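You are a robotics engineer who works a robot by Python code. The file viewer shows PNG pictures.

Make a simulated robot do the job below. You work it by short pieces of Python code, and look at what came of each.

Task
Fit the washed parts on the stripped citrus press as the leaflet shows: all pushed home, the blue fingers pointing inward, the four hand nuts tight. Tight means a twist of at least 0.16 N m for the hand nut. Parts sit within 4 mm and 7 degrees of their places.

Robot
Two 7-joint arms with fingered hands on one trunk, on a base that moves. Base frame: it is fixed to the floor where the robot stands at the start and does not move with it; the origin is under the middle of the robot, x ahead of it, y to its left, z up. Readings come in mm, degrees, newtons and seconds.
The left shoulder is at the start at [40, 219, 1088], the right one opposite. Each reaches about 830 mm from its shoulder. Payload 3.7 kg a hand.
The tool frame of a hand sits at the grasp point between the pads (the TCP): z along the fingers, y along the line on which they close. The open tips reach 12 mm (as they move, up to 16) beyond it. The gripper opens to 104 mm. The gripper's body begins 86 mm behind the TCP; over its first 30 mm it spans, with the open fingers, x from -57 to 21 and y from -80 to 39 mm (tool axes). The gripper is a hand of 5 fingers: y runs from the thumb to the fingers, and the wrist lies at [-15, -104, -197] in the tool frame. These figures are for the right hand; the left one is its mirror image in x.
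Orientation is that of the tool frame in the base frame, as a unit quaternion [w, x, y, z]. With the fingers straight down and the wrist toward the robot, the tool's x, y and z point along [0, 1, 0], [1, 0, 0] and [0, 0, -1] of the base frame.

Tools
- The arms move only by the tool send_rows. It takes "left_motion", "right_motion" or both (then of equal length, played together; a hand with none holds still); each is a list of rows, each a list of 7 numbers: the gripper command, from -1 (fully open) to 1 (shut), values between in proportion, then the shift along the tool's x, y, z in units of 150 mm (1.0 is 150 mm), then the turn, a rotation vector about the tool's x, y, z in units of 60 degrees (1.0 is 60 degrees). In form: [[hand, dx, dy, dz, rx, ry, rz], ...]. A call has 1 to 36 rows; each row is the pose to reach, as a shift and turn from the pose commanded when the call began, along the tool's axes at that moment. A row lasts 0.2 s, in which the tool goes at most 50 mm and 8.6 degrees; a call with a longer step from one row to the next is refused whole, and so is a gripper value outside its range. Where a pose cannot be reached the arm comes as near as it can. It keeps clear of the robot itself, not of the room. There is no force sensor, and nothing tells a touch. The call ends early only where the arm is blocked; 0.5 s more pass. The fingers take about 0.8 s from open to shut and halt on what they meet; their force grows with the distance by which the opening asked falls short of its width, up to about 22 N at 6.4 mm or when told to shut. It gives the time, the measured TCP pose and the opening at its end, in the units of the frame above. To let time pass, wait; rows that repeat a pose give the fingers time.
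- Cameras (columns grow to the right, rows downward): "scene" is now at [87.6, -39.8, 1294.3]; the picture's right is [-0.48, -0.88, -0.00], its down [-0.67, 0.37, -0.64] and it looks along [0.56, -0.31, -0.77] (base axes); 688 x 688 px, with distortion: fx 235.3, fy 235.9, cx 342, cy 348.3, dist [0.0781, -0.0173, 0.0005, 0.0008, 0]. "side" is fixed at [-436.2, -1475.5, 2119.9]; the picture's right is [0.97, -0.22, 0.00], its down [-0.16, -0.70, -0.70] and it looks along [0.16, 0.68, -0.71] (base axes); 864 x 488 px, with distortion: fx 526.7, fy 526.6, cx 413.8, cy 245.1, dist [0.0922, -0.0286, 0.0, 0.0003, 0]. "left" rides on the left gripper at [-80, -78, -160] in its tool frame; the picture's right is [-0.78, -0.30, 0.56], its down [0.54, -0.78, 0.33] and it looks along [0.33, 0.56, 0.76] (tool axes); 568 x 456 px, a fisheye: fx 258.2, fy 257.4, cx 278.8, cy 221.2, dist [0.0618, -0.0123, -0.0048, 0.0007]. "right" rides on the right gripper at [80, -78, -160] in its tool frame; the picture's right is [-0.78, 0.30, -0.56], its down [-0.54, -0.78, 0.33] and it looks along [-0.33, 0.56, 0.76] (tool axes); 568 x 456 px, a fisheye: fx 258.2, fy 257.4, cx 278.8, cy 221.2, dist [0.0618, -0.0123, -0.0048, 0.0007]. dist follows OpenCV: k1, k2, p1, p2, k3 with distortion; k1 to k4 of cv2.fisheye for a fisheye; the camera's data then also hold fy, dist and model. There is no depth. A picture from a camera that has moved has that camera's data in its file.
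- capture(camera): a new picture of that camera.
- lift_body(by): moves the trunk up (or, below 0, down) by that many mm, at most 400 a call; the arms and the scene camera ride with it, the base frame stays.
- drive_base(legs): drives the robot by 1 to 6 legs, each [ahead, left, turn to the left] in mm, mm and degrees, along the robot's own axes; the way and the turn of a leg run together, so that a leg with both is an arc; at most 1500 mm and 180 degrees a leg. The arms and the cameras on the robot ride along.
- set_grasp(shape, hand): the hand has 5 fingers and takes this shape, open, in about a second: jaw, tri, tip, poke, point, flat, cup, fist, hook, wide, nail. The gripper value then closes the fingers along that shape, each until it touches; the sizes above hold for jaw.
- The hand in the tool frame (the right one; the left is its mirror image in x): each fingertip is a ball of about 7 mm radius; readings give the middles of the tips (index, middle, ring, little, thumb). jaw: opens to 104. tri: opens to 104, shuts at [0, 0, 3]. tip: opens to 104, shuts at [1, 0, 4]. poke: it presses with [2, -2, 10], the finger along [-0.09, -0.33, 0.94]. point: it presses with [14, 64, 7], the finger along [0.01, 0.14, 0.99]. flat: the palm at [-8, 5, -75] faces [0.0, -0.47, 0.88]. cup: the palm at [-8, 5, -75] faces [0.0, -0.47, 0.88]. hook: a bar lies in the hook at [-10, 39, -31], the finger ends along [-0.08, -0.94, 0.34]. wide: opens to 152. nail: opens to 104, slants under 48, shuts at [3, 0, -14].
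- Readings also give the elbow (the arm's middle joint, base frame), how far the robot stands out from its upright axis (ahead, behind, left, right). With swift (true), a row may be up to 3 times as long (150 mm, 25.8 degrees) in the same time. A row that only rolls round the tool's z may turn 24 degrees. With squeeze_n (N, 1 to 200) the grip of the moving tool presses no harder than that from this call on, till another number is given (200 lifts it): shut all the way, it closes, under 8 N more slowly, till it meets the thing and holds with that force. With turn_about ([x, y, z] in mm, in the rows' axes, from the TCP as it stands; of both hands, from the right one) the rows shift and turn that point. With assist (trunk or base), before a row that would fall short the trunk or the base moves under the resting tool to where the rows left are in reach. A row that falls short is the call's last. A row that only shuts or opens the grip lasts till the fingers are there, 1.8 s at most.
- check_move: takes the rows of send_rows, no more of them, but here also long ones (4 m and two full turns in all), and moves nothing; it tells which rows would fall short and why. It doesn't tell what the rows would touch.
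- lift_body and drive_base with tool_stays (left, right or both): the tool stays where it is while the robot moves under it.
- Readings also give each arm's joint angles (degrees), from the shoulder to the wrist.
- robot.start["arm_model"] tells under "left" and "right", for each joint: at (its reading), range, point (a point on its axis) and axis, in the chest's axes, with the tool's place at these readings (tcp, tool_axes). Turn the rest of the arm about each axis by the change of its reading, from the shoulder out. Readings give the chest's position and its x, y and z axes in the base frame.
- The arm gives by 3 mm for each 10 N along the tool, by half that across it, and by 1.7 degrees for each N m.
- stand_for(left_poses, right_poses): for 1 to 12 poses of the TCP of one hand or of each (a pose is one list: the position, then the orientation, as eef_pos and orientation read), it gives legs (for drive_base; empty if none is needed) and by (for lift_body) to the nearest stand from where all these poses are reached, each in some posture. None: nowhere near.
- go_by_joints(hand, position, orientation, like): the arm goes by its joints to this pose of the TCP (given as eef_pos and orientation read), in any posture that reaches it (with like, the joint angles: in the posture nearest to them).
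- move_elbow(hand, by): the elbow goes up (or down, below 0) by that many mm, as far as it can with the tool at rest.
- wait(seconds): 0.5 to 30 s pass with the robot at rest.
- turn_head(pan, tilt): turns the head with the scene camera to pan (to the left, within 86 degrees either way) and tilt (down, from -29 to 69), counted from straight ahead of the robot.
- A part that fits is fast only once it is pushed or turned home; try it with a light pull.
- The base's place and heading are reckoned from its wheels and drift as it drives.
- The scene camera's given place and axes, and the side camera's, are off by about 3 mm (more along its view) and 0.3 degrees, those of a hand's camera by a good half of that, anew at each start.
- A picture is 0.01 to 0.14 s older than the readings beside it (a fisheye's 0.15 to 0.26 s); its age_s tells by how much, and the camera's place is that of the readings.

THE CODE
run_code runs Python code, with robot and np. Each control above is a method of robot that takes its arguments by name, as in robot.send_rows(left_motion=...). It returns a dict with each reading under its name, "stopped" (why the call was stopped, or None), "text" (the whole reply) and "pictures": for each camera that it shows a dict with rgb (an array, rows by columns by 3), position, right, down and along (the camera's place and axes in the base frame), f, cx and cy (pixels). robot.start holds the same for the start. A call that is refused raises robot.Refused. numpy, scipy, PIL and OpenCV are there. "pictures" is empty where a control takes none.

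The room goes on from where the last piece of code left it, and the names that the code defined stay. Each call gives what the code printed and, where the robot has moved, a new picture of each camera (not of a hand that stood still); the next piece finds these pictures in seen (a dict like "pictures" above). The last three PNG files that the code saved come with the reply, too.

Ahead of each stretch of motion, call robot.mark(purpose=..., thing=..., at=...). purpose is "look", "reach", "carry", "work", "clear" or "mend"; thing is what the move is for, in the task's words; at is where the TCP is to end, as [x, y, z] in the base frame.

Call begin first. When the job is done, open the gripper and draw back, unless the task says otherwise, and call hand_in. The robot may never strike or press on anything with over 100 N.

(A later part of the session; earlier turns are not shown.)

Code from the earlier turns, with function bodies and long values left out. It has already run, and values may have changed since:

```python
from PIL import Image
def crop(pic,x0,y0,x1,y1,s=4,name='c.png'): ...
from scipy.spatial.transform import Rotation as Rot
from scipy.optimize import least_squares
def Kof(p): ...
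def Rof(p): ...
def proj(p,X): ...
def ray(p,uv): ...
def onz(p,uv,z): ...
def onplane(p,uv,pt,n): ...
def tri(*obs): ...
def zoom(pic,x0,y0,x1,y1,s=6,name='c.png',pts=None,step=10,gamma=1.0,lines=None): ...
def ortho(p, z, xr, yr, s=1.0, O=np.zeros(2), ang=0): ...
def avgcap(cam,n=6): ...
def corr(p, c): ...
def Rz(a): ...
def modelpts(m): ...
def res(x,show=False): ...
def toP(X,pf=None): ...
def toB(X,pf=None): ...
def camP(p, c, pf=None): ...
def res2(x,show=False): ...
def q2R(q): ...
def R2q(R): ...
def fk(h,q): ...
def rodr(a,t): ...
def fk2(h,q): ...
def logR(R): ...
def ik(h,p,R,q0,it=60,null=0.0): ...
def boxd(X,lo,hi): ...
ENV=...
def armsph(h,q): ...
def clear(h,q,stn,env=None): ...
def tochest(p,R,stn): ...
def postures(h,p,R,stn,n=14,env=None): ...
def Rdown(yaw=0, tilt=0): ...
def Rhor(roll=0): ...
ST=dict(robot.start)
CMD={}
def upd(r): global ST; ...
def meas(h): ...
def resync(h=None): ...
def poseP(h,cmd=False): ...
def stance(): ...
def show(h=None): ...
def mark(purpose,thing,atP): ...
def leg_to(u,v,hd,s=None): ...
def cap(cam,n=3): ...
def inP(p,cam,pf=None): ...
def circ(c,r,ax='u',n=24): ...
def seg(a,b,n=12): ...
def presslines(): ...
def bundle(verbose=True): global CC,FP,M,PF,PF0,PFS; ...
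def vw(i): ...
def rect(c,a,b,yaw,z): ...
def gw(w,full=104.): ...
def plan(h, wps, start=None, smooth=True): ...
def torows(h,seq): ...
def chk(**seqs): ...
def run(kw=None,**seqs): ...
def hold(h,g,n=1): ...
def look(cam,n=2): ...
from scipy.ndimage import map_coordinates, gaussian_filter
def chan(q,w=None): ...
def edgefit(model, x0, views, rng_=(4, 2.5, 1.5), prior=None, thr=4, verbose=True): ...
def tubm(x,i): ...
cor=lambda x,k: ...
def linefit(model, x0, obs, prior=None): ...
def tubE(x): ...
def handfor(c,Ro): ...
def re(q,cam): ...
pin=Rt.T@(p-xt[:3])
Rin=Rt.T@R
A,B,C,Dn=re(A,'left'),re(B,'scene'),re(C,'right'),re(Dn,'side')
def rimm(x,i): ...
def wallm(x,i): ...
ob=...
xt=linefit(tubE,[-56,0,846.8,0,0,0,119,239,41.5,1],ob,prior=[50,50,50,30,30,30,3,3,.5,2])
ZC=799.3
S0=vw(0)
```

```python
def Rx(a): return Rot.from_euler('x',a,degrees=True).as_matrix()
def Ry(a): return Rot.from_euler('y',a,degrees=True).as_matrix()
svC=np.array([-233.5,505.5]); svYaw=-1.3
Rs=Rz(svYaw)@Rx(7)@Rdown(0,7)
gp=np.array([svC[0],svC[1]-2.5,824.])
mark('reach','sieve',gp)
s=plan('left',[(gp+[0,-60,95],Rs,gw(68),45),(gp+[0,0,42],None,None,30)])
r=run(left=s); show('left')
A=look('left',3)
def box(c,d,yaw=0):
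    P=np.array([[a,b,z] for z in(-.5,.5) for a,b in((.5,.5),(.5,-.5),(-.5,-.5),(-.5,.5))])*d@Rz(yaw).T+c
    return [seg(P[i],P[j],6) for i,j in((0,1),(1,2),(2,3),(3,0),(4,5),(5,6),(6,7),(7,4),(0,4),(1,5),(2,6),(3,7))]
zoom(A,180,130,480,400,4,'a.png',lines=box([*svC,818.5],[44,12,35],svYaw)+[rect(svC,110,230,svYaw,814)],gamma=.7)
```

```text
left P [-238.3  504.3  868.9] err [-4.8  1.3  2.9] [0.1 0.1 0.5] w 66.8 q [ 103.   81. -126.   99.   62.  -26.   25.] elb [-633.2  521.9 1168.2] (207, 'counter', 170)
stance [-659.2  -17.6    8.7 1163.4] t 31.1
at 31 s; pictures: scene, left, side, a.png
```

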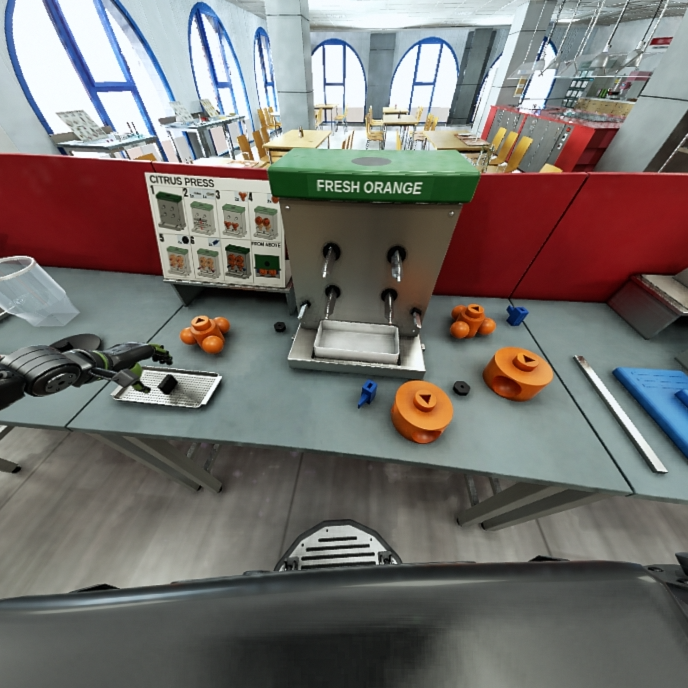

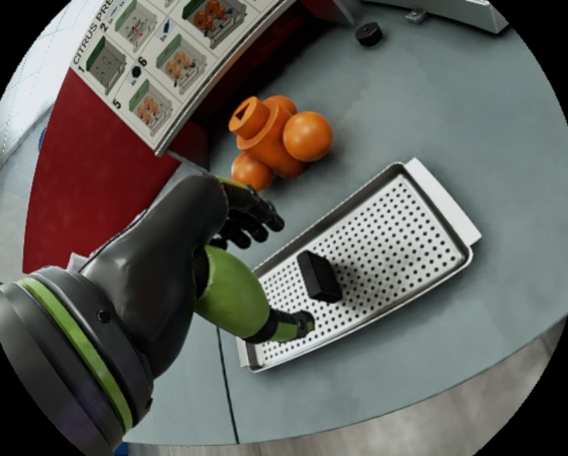

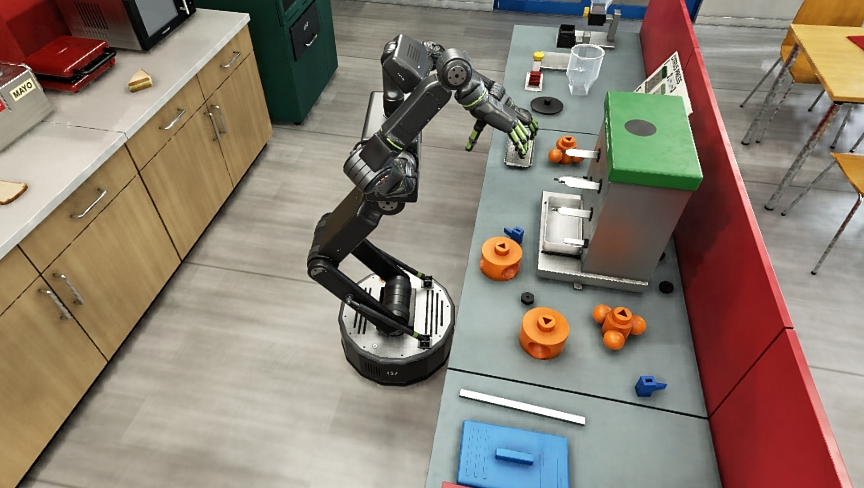

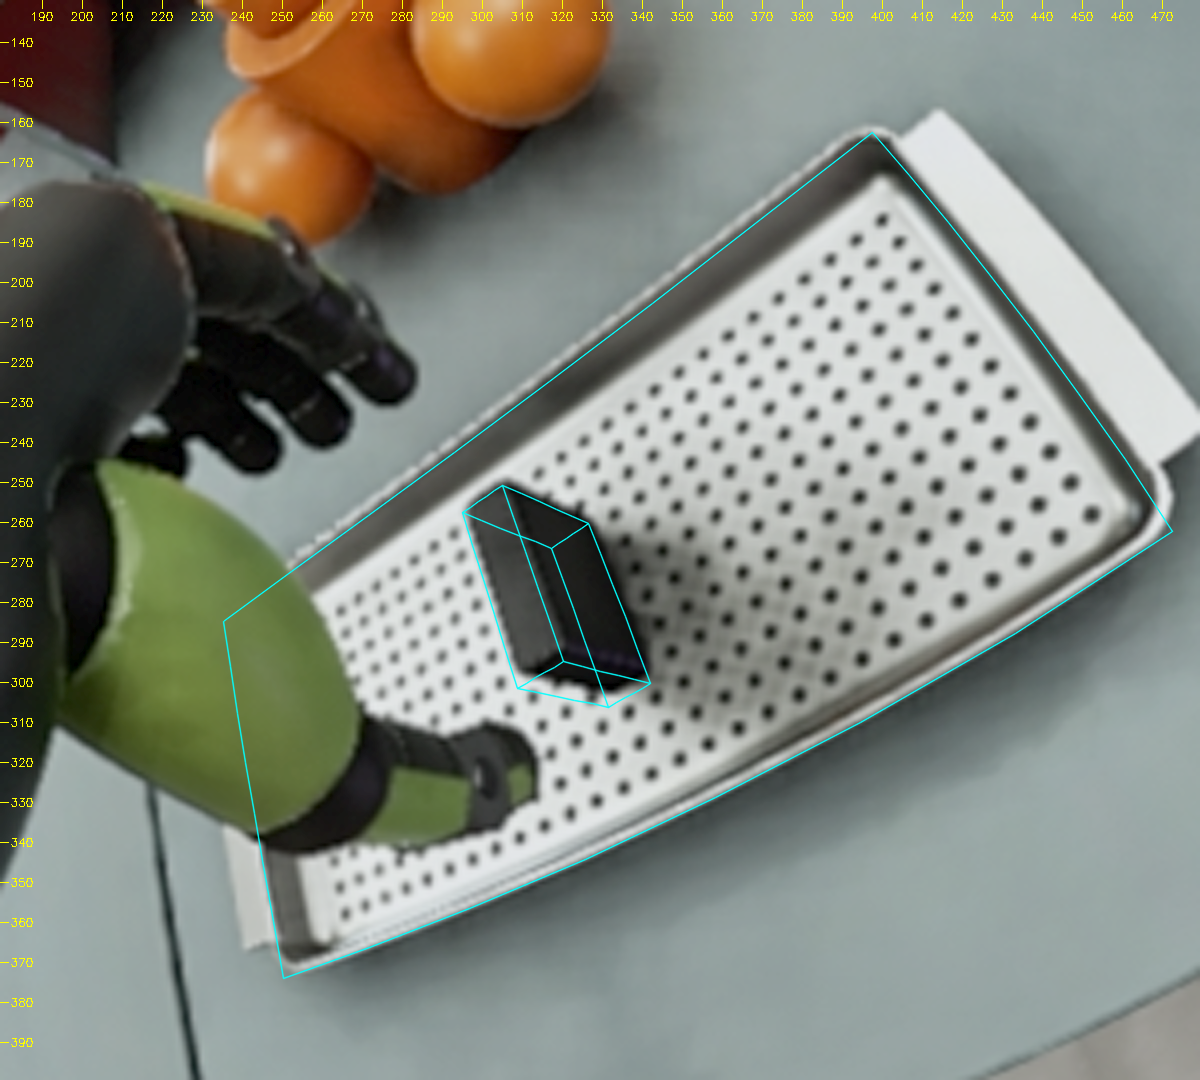

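```python
from scipy import ndimage as ndi
def blobs(q,thr=25,s1=.8,s2=3):
    g=chan(q); d=gaussian_filter(g,s2)-gaussian_filter(g,s1); mx=(d==ndi.maximum_filter(d,5))&(d>thr); ys,xs=np.nonzero(mx); o=[]
    for y,x in zip(ys,xs):
        if 1<y<g.shape[0]-2 and 1<x<g.shape[1]-2:
            dx=.5*(d[y,x-1]-d[y,x+1])/(d[y,x-1]-2*d[y,x]+d[y,x+1]); dy=.5*(d[y-1,x]-d[y+1,x])/(d[y-1,x]-2*d[y,x]+d[y+1,x]); o.append((x+dx,y+dy))
    return np.array(o)
bl=blobs(A,14); W=np.array([onz(A,b,802) for b in bl]); k=(np.abs(W[:,0]-svC[0])<47)&(np.abs(W[:,1]-svC[1])<106); W=W[k]; bl=bl[k]
def gridfit(q,bl,x0,fixed=None):
    rays=np.array([ray(q,b) for b in bl]); x=np.array(x0,float)
    def loc(x):
        Rm=Rot.from_euler('ZYX',x[3:6],degrees=True).as_matrix(); n=Rm[:,2]; t=((x[:3]-q['position'])@n)/(rays@n); return ((q['position']+rays*t[:,None]-x[:3])@Rm)[:,:2]
    for it in range(3):
        L=loc(x); ij=np.round(L/x[6:8]-.5)+.5; ok=(np.abs(L-ij*x[6:8]).max(1)<(3 if it==0 else 1.2))&(np.abs(ij[:,0])<6)&(np.abs(ij[:,1])<14)
        s=least_squares(lambda y:np.concatenate([((loc(y)-ij*y[6:8])[ok]/.2).ravel(),(y-x0)/np.array(fixed)]),x,loss='soft_l1'); x=s.x
    print('grid',np.round(x,2).tolist(),'n',ok.sum(),'rms',round(float(np.std((loc(x)-ij*x[6:8])[ok])),2),ij[ok].min(0),ij[ok].max(0)); return x
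print(np.sort(W[np.abs(W[:,1]-404)<3.5][:,0]),np.sort(W[np.abs(W[:,0]+274)<3.5][:,1]))
xg=gridfit(A,bl,[-233,505.5,802,-1.3,0,0,7.4,7.45],[9,9,.01,9,3,3,1,1])
```

```text
[-276.6 -269.1 -261.4 -253.9 -246.4 -238.8 -231.3 -223.6 -216.1 -208.5] [401.6 409.2 416.7 424.3 431.9 439.5 447.  454.5 462.2 469.7 477.3 484.8 492.4 499.8 507.4 515.1 522.5 530.2 537.7 545.3 552.8 560.3 567.9 575.7 583.1 590.7
 598.2 605.9]
grid [-233.0, 502.94, 802.0, -1.08, -0.14, 0.1, 7.57, 7.56] n 244 rms 0.14 [ -5.5 -13.5] [ 5.5 13.5]
at 31 s; pictures: none, as the robot has not moved
```

```python
def adapt(h,k=1.0,kr=0.6):
    # move my record of the commanded pose toward the measured one (free air only)
    p,R=meas(h); pc,Rc=CMD[h]; CMD[h]=(pc+k*(p-pc),Rot.from_rotvec(kr*logR(R@Rc.T)).as_matrix()@Rc)
adapt('left')
gp=np.array([-232.8,501.5,823.5]); Rs=Rz(-1.1)@Rx(7)@Rdown(0,7)
r=run(left=plan('left',[(gp+[0,0,22],Rs,None,25),(gp,None,None,15)])); show('left')
r=run({'squeeze_n':12},left=hold('left',1.0)); show('left'); print(ST['left_fingertips'])
mark('carry','sieve',(-61,-2.5,905))
r=run(left=plan('left',[(gp+[0,0,32],None,None,12)])); show('left'); print(ST['left_fingertips'])
A=look('left',2); zoom(A,180,100,480,400,4,'a.png',gamma=.7)
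```

```text
left P [-230.3  499.8  821.3] err [ 2.5 -1.7 -2.2] [0.  0.  0.2] w 66.9 q [  94.   76. -125.   95.   50.  -19.   38.] elb [-611.1  521.1 1157.4] (207, 'counter', 123)
stance [-659.1  -17.6    8.7 1163.4] t 32.2
left P [-230.6  500.   821.5] err [ 2.2 -1.5 -2. ] [0.1 0.1 0.2] w 37.7 q [  94.   76. -125.   95.   50.  -19.   38.] elb [-611.1  521.1 1157.4] (207, 'counter', 123)
stance [-659.2  -17.6    8.7 1163.4] t 33.9
[[-5.5, 24.2, 4.6], [10.6, 24.2, 3.6], [25.9, 19.1, 0.7], [42.5, 20.9, -12.3], [0.1, -31.0, 2.3]]
left P [-232.8  499.8  854. ] err [-0.  -1.7 -1.5] [0.1 0.1 0.2] w 35.7 q [  99.   79. -125.   98.   58.  -24.   29.] elb [-619.3  520.9 1164. ] (207, 'counter', 155)
stance [-658.9  -17.4    8.7 1163.4] t 35.2
[[-6.6, 23.6, 3.8], [11.4, 23.1, 3.6], [26.4, 17.1, 0.0], [42.7, 19.2, -12.2], [0.0, -30.2, 2.8]]
at 35 s; pictures: scene, left, side, a.png
```

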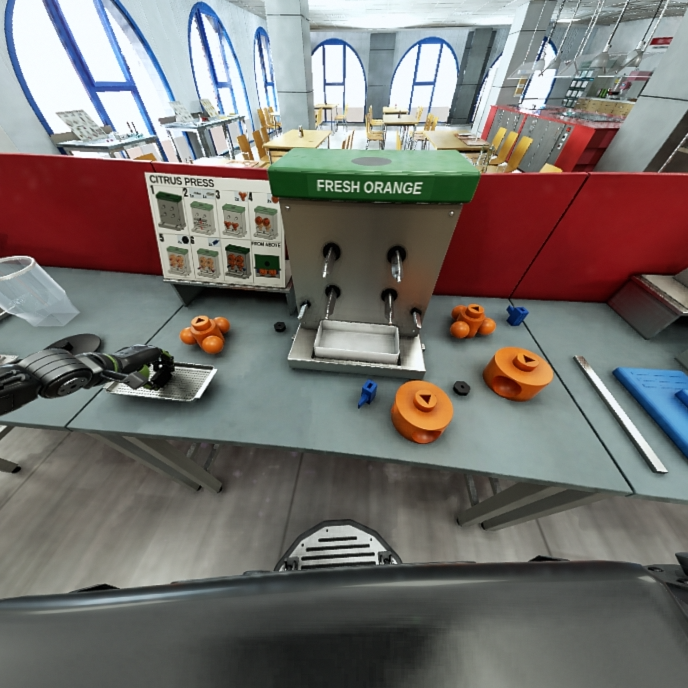

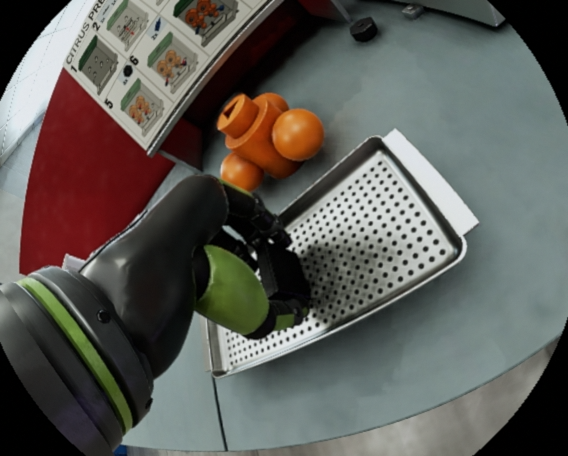

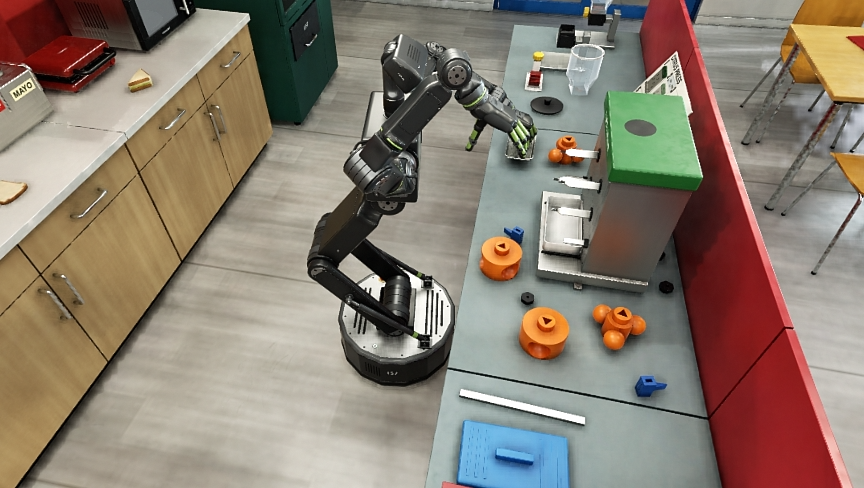

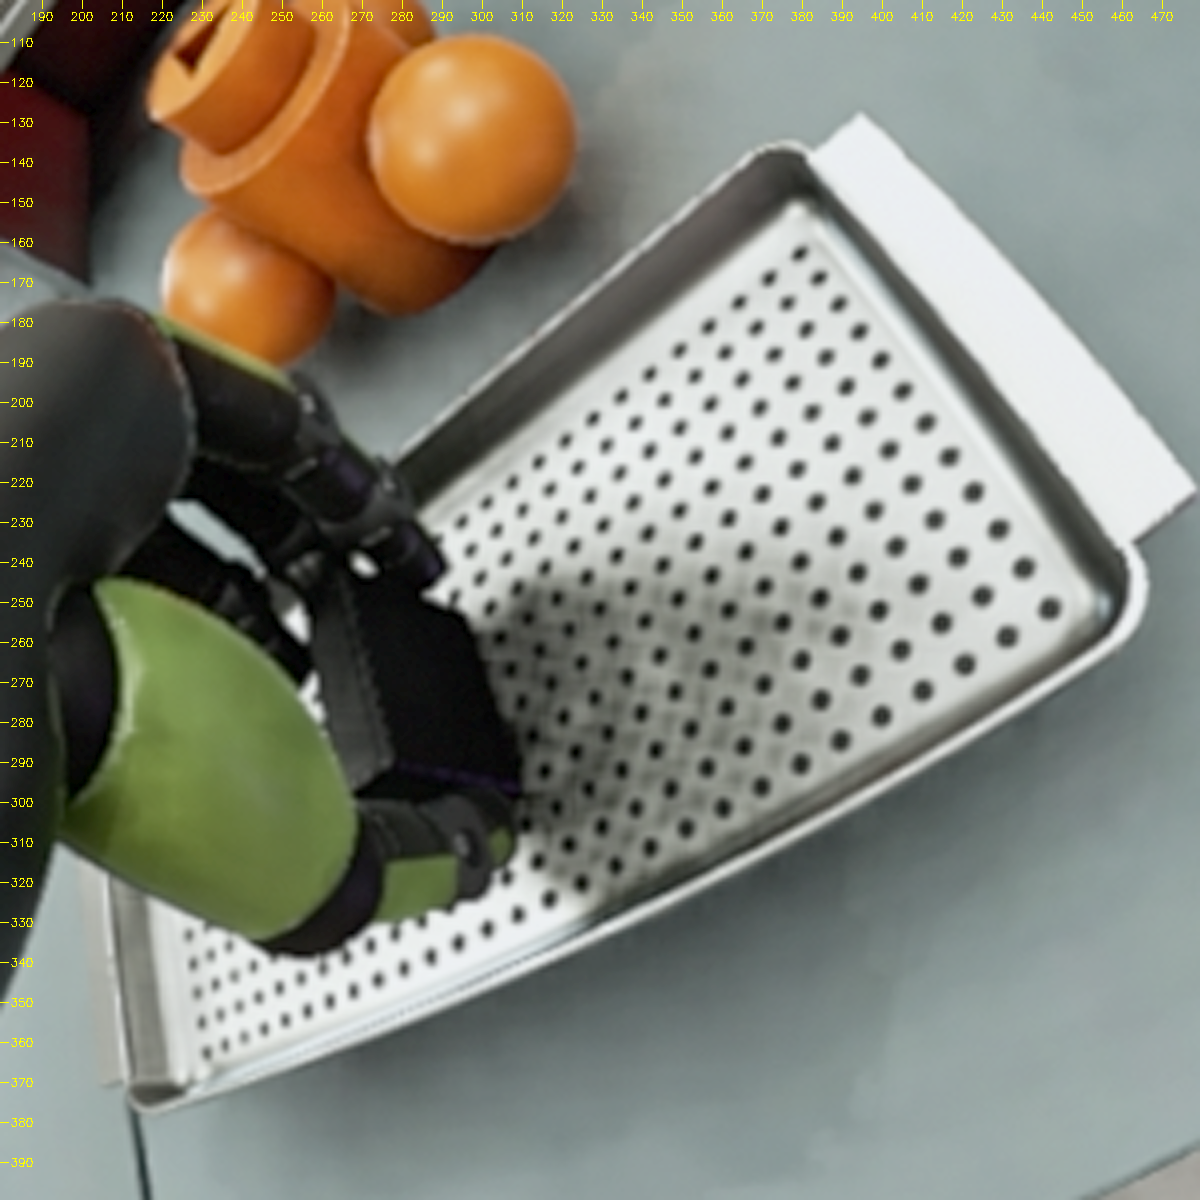

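```python
PIT=7.565
def sievepose(q,x0=None,corners=None):
    if corners is not None:
        x0=least_squares(lambda x:np.concatenate([proj(q,cor(x,(i*PIT,j*PIT,0)))[0]-uv for (i,j),uv in corners]),x0).x
    bl=blobs(q,10); rays=np.array([ray(q,b) for b in bl])
    return gridfit(q,bl,list(x0[:6])+[PIT,PIT],[9,9,9,9,9,9,.0001,.0001])[:6]
xs=sievepose(A,[-235,503,834,-1,0,0],[((5.5,-13.5),(379.5,162.5)),((-5.5,-13.5),(442,251.3)),((-5.5,13.5),(231,362.5)),((-4.5,13.5),(230,355))])
def grab(h,x):
    global pin,Rin
    p,R=poseP(h); Rt=Rot.from_euler('ZYX',x[3:6],degrees=True).as_matrix(); pin=Rt.T@(p-x[:3]); Rin=Rt.T@R; print('tcp in part',pin)
def predict(h):
    p,R=poseP(h); Rt=R@Rin.T; return np.concatenate([p-Rt@pin,Rot.from_matrix(Rt).as_euler('ZYX',degrees=True)])
grab('left',xs)
p0,R0=handfor((-235,470,905),np.eye(3)); p1,R1=handfor((-215,10,922),np.eye(3)); p2,R2=handfor((-150,0,920),np.eye(3))
print(np.round(R1,2))
r=run(left=plan('left',[(p0,R0,None,30),(p1,R1,None,40),(p2,R2,None,25)])); show('left'); print(ST['left_fingertips'])
A=look('left',2); xs=sievepose(A,predict('left')); print(predict('left'))
zoom(A,100,0,500,400,3,'a.png',gamma=.7,lines=[seg(*e) for e in tubE(xt).values()]+presslines())
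```

```text
grid [-232.43, 502.87, 834.35, -1.83, -0.74, -1.26, 7.57, 7.56] n 199 rms 0.11 [ -5.5 -13.5] [ 5.5 13.5]
tcp in part [-0.1 -3.5 19.6]
[[-0.   1.   0.1]
 [ 1.  -0.   0.1]
 [ 0.1  0.1 -1. ]]
left P [-149.2   -5.7  937. ] err [ 0.9 -2.2 -2.6] [ 0.  -0.1 -0.1] w 35.3 q [  94.    5. -103.   96.   48.  -81.   87.] elb [-341.6  262.9 1189.8] (123, 'shR', 86)
stance [-657.2  -21.2    8.7 1167.1] t 40.0
[[-6.6, 23.6, 3.8], [11.4, 23.1, 3.6], [26.4, 17.1, 0.0], [42.7, 19.2, -12.2], [0.0, -30.2, 2.8]]
grid [-149.09, -1.27, 916.5, -0.47, -0.4, 0.2, 7.57, 7.56] n 201 rms 0.16 [ -5.5 -13.5] [ 5.5 13.5]
[-149.1   -2.1  917.4   -0.1   -0.1    0. ]
at 40 s; pictures: scene, left, side, a.png
```

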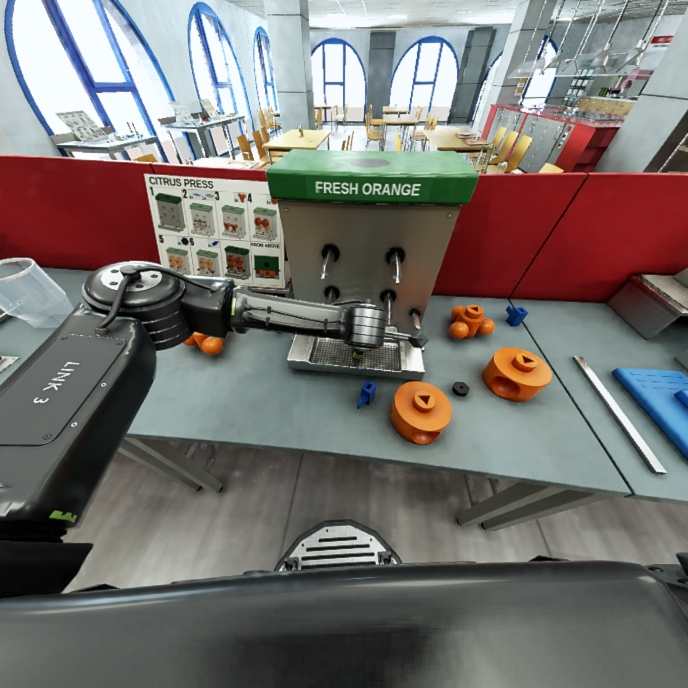

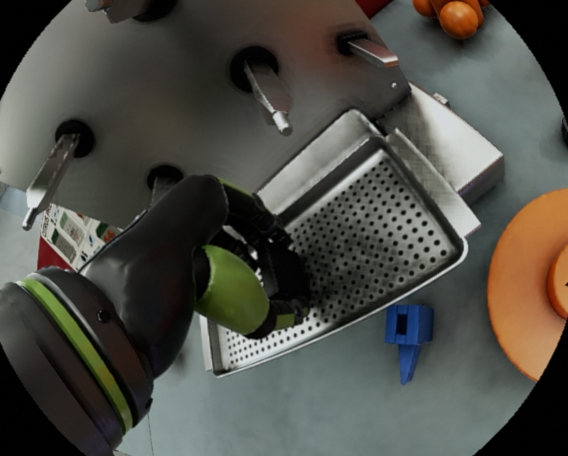

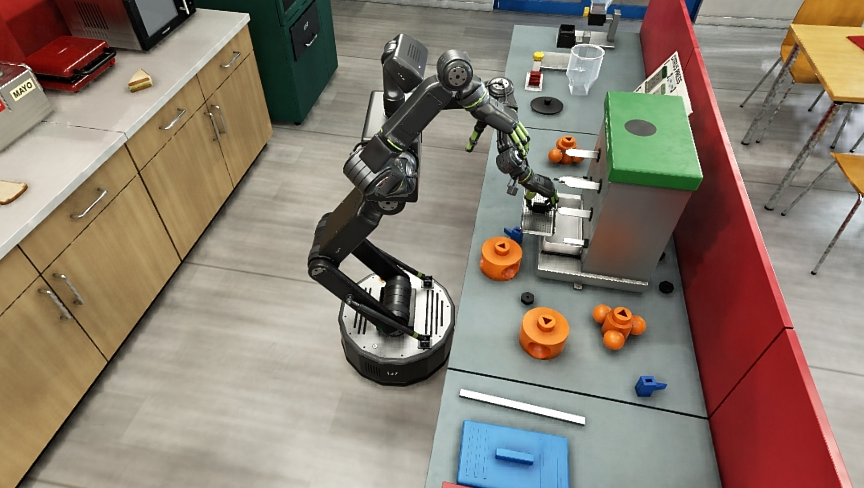

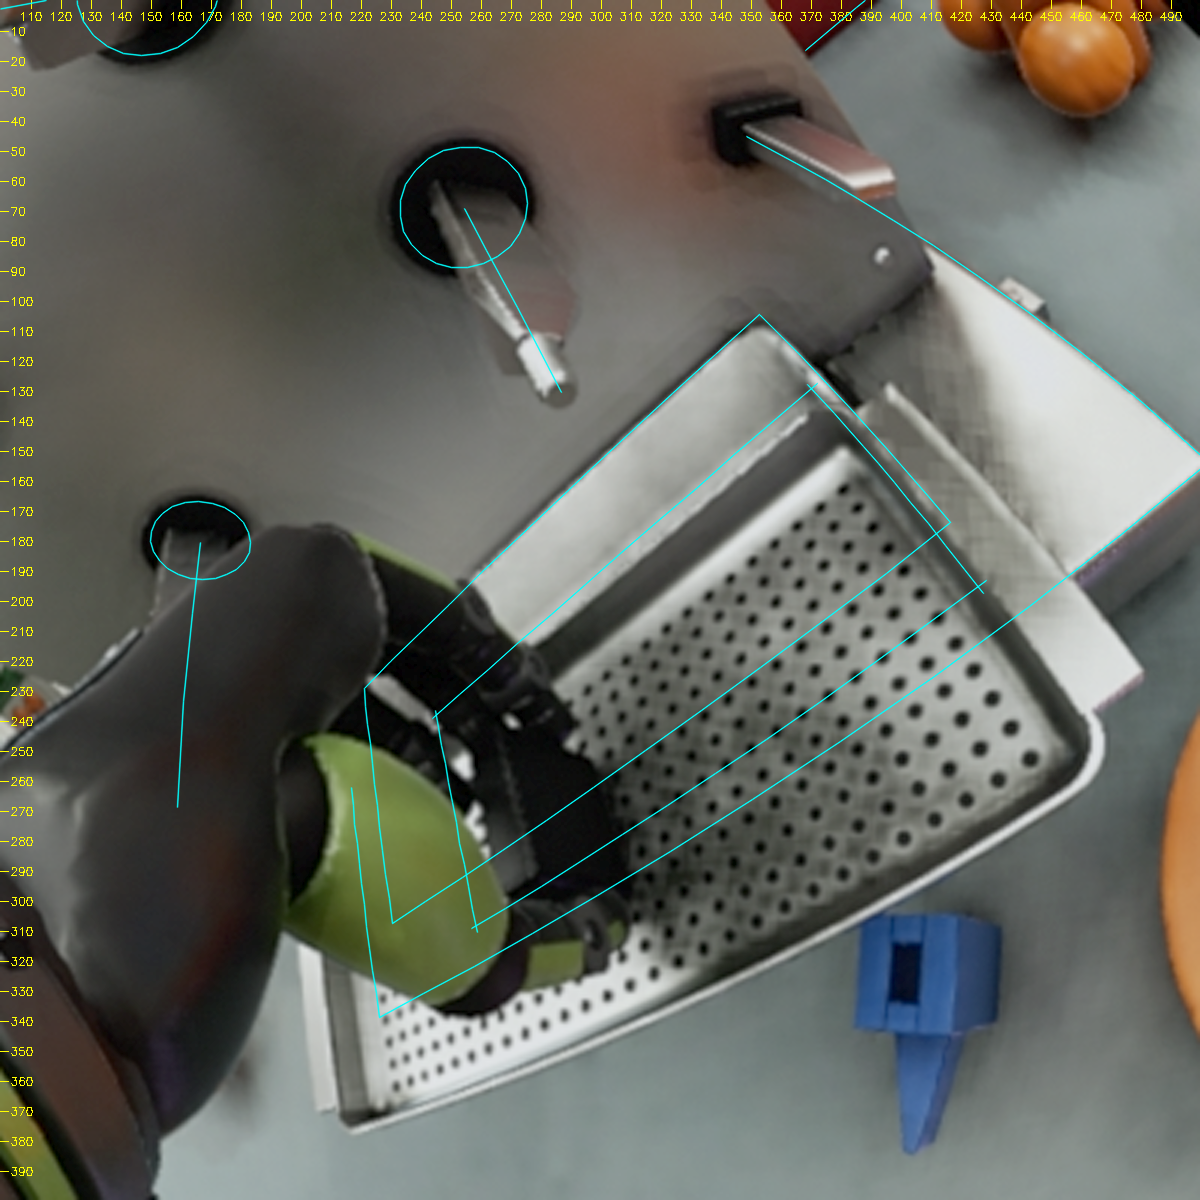

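```python
grab('left',xs); adapt('left',.7)
p2,R2=handfor((-62.4,-2,906),np.eye(3))
r=run(left=plan('left',[(p2+[-25,0,5],R2,None,22),(p2,R2,None,10)])); show('left'); print(ST['left_fingertips'])
A=look('left',3); xs=sievepose(A,predict('left')); C=look('right',3); Dn=look('side',3); B=look('scene',3)
lt=[seg(*e) for k,e in tubE(xt).items() if k[-1]=='t']
zoom(A,190,90,500,390,4,'a.png',gamma=.7,lines=lt); zoom(C,60,100,190,215,9,'b.png',lines=lt); zoom(Dn,520,185,600,270,12,'c.png')
```

```text
tcp in part [ 0.1 -4.4 20.5]
left P [-62.6  -5.4 927.2] err [-0.2  0.9  0.7] [-0.1  0.  -0.1] w 35.3 q [  92.   -1. -103.   72.   51.  -70.   74.] elb [-337.5  229.3 1168.4] (112, 'shR', 16)
stance [-657.4  -20.7    8.7 1164.2] t 41.7
[[-6.6, 23.6, 3.8], [11.4, 23.1, 3.6], [26.4, 17.1, 0.0], [42.7, 19.2, -12.2], [0.0, -30.2, 2.8]]
grid [-62.82, -0.49, 907.4, 0.89, 2.65, 0.16, 7.56, 7.57] n 38 rms 0.42 [ -5.5 -13.5] [ 4.5 12.5]
at 42 s; pictures: scene, left, side, a.png, b.png, c.png
```

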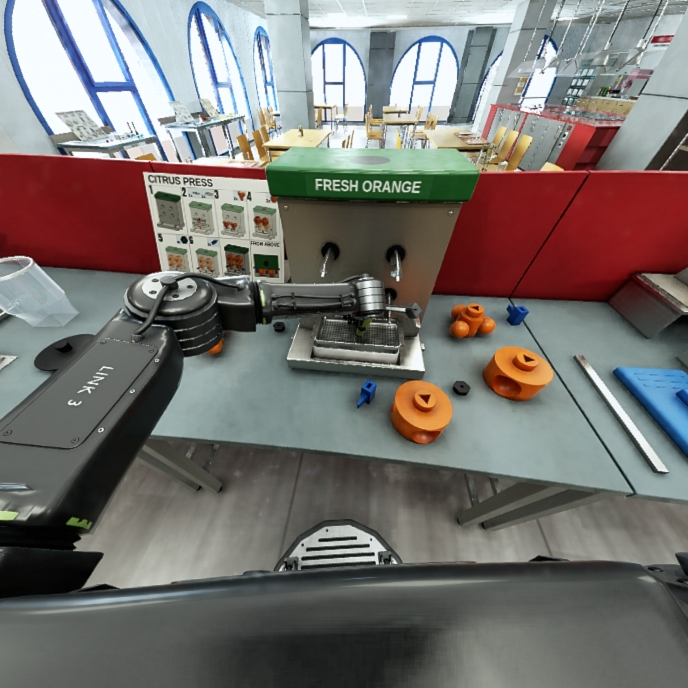

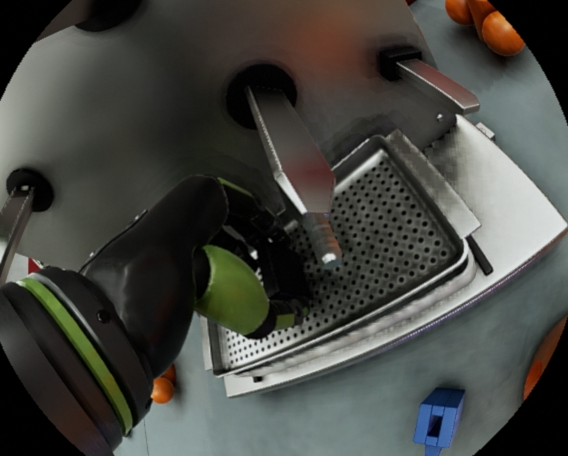

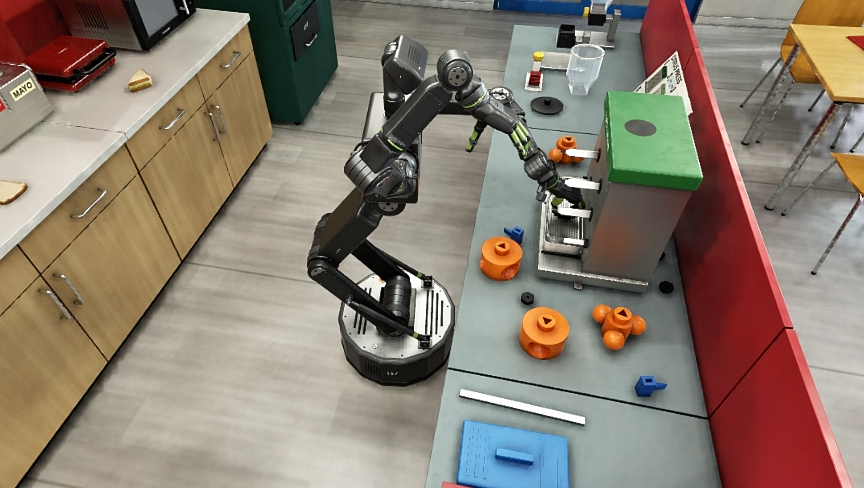

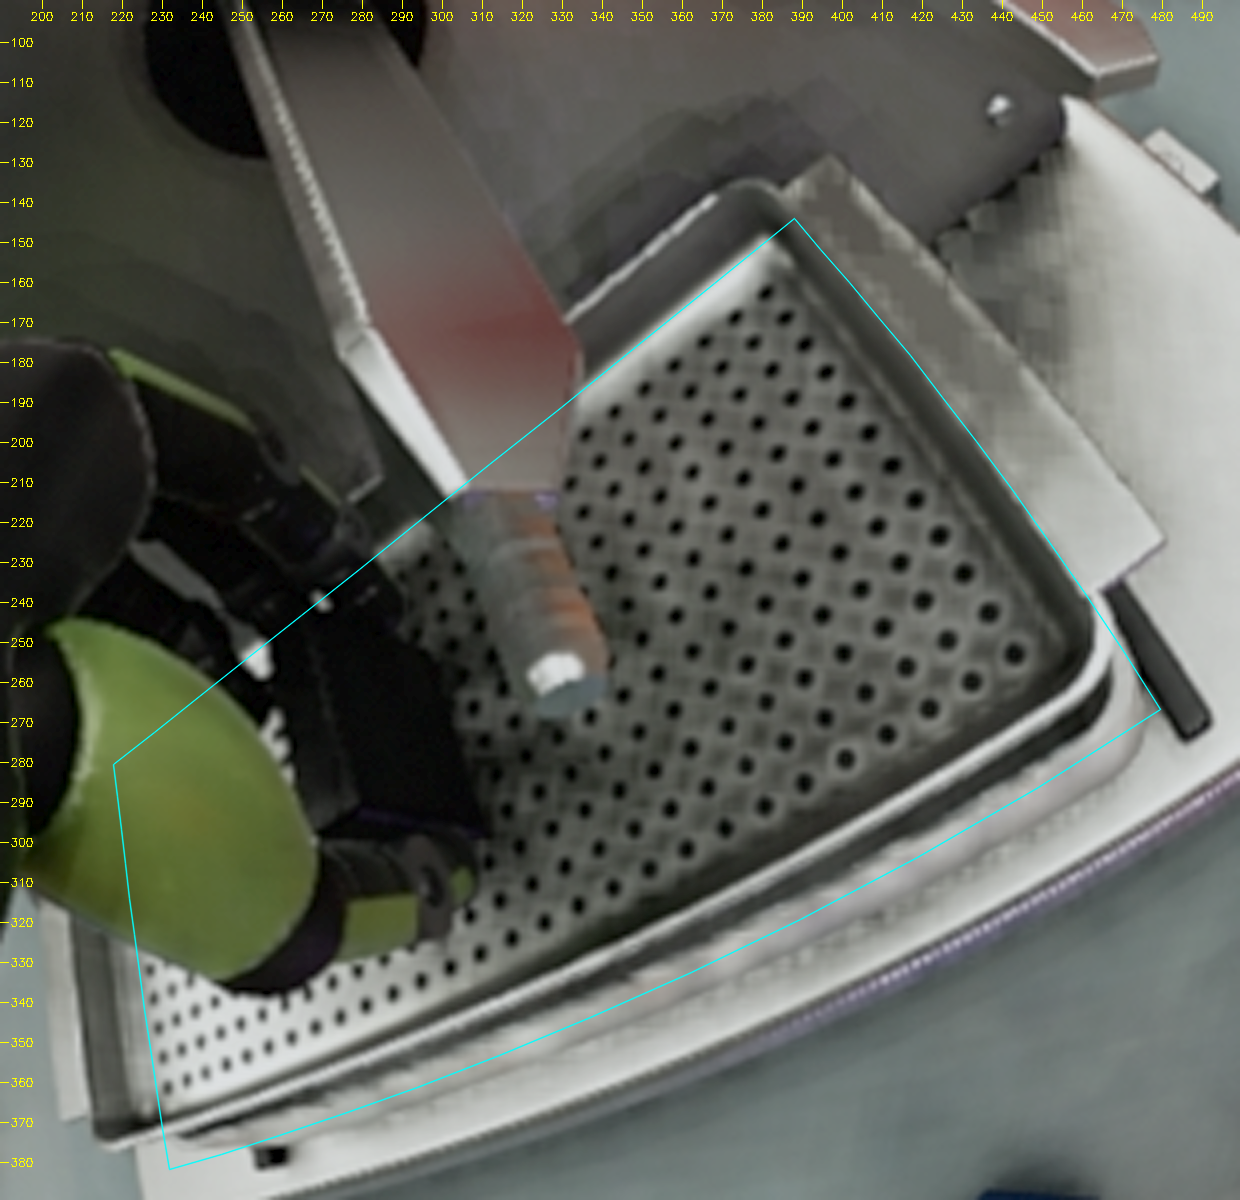

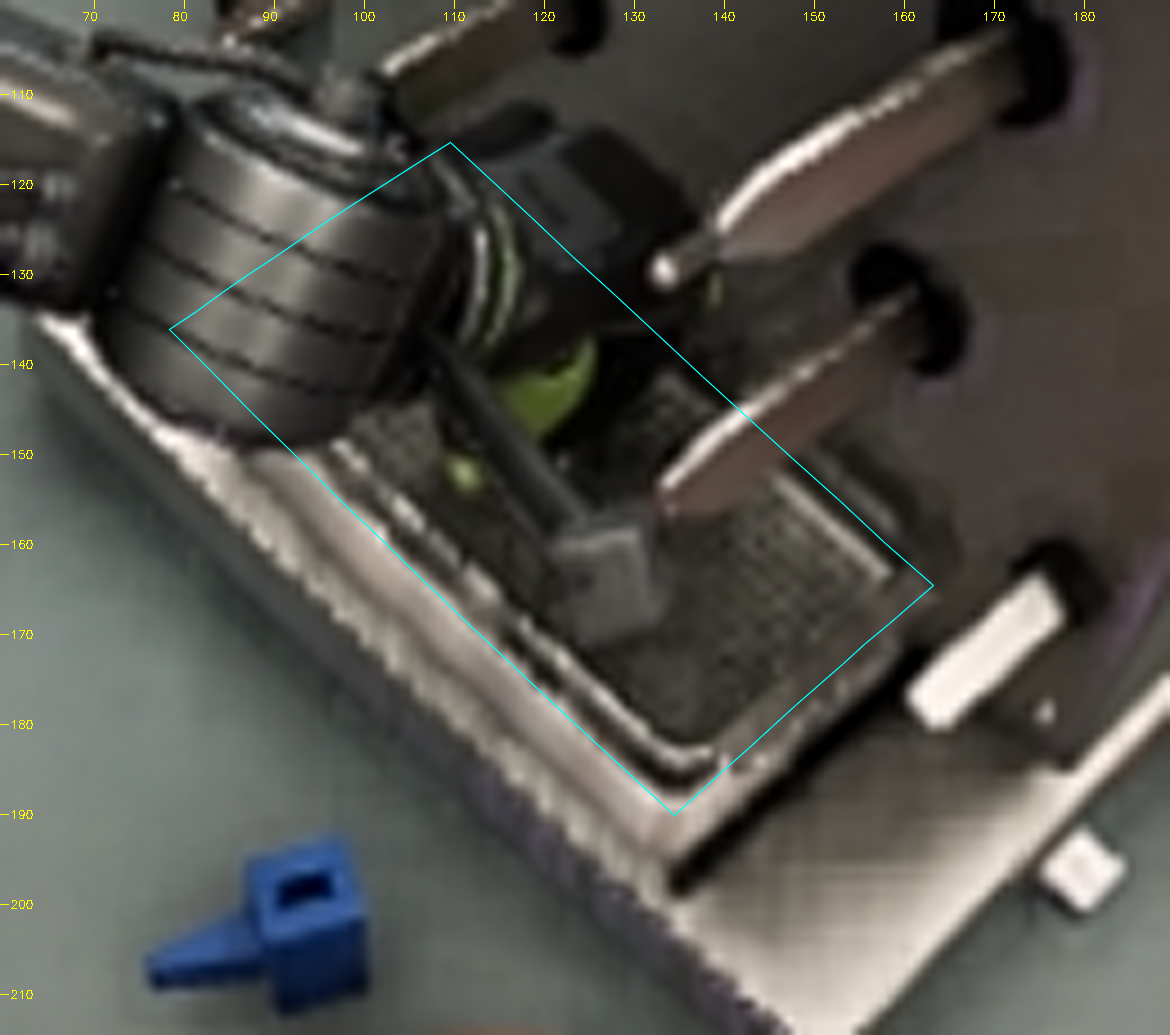

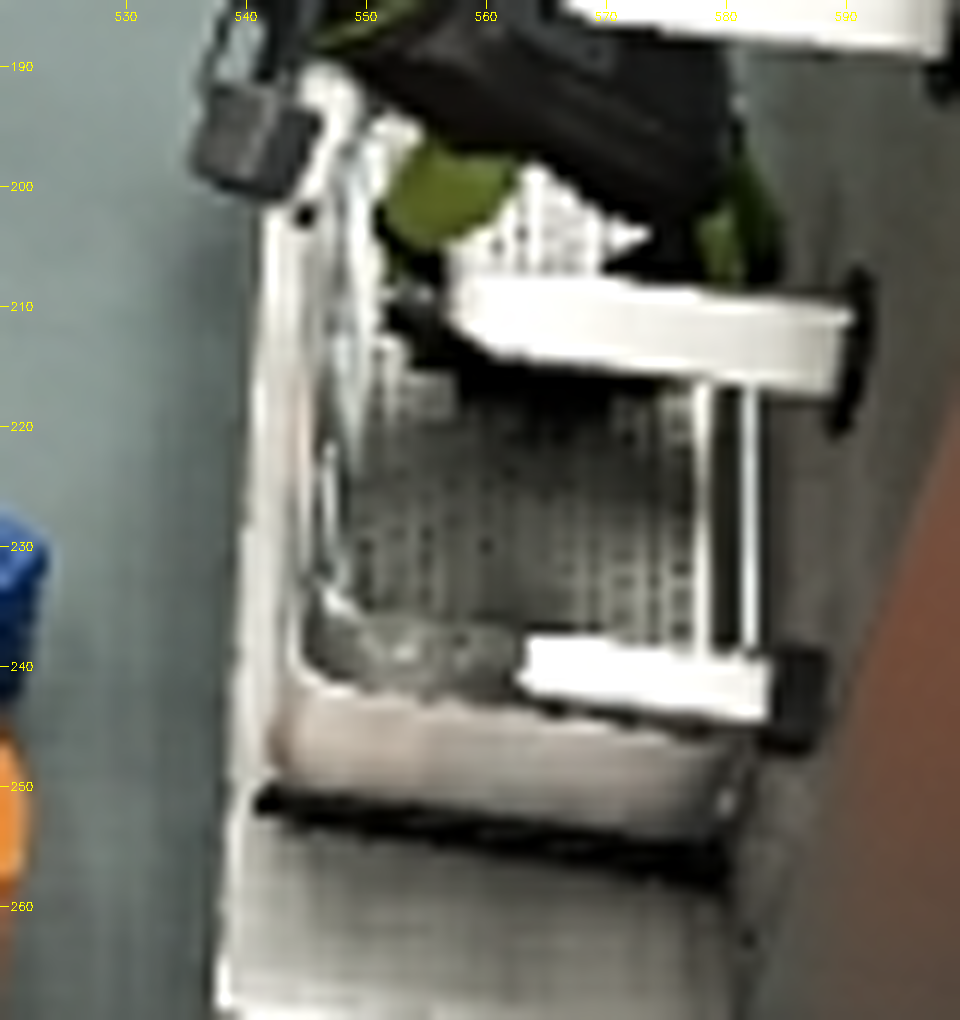

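```python
bl=blobs(A,5); 
xs=least_squares(lambda x:np.concatenate([proj(A,cor(x,(i*PIT,j*PIT,0)))[0]-uv for (i,j),uv in [((5.5,-13.5),(381,162.3)),((-5.5,-13.5),(443,252.8)),((-5.5,13.5),(231.3,361.3)),((-4.5,13.5),(230.2,353.8))]]),predict('left')).x
xs=gridfit(A,bl,list(xs)+[PIT,PIT],[9,9,9,9,9,9,.0001,.0001])[:6]
Rm=Rot.from_euler('ZYX',xs[3:6],degrees=True).as_matrix()
for nm,uv in [('sieve near rim',(430,282)),('sieve near rim',(300,347.7)),('sieve far rim',(350,153)),('flange',(481,224)),('flange',(397,127.5))]:
    print(nm,(onplane(A,uv,xs[:3]+Rm[:,2]*12.5,Rm[:,2])-xs[:3])@Rm)
for uv in[(430,291),(380,317),(300,355),(260,370.5),(472.5,262)]: print('tub rim',uv,onz(A,uv,891))
for uv in[(490,287.5),(400,330),(300,376)]: print('plate',onz(A,uv,848))
print('rails',onz(A,(486,274.5),853),onz(A,(492.3,269.5),853),onz(A,(253,381),853),onz(A,(261.5,379),848))
zoom(A,400,200,520,320,10,'a.png',gamma=.8); zoom(A,195,320,315,410,10,'b.png',gamma=.8)
zoom(A,0,0,568,456,2.4,'c.png',lines=presslines(),step=20)
```

```text
grid [-63.27, -4.34, 905.67, -0.34, -0.34, -0.04, 7.57, 7.56] n 178 rms 0.15 [ -5.5 -13.5] [ 5.5 13.5]
sieve near rim [-55.1 -88.4  12.5]
sieve near rim [-55.4   7.6  12.5]
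sieve far rim [ 58.3 -88.1  12.5]
flange [ -44.  -128.4   12.5]
flange [  47.7 -127.9   12.5]
tub rim (430, 291) [-117.9  -86.5  891. ]
tub rim (380, 317) [-117.   -48.4  891. ]
tub rim (300, 355) [-118.1   26.4  891. ]
tub rim (260, 370.5) [-118.7   76.6  891. ]
tub rim (472.5, 262) [-116.7 -118.7  891. ]
plate [-131.7 -122.3  848. ]
plate [-125.8  -44.8  848. ]
plate [-130.2   67.4  848. ]
rails [-122.5 -124.3  853. ] [-122.  -130.3  853. ] [-120.5  132.9  853. ] [-120.5  123.5  848. ]
at 42 s; pictures: a.png, b.png, c.png
```

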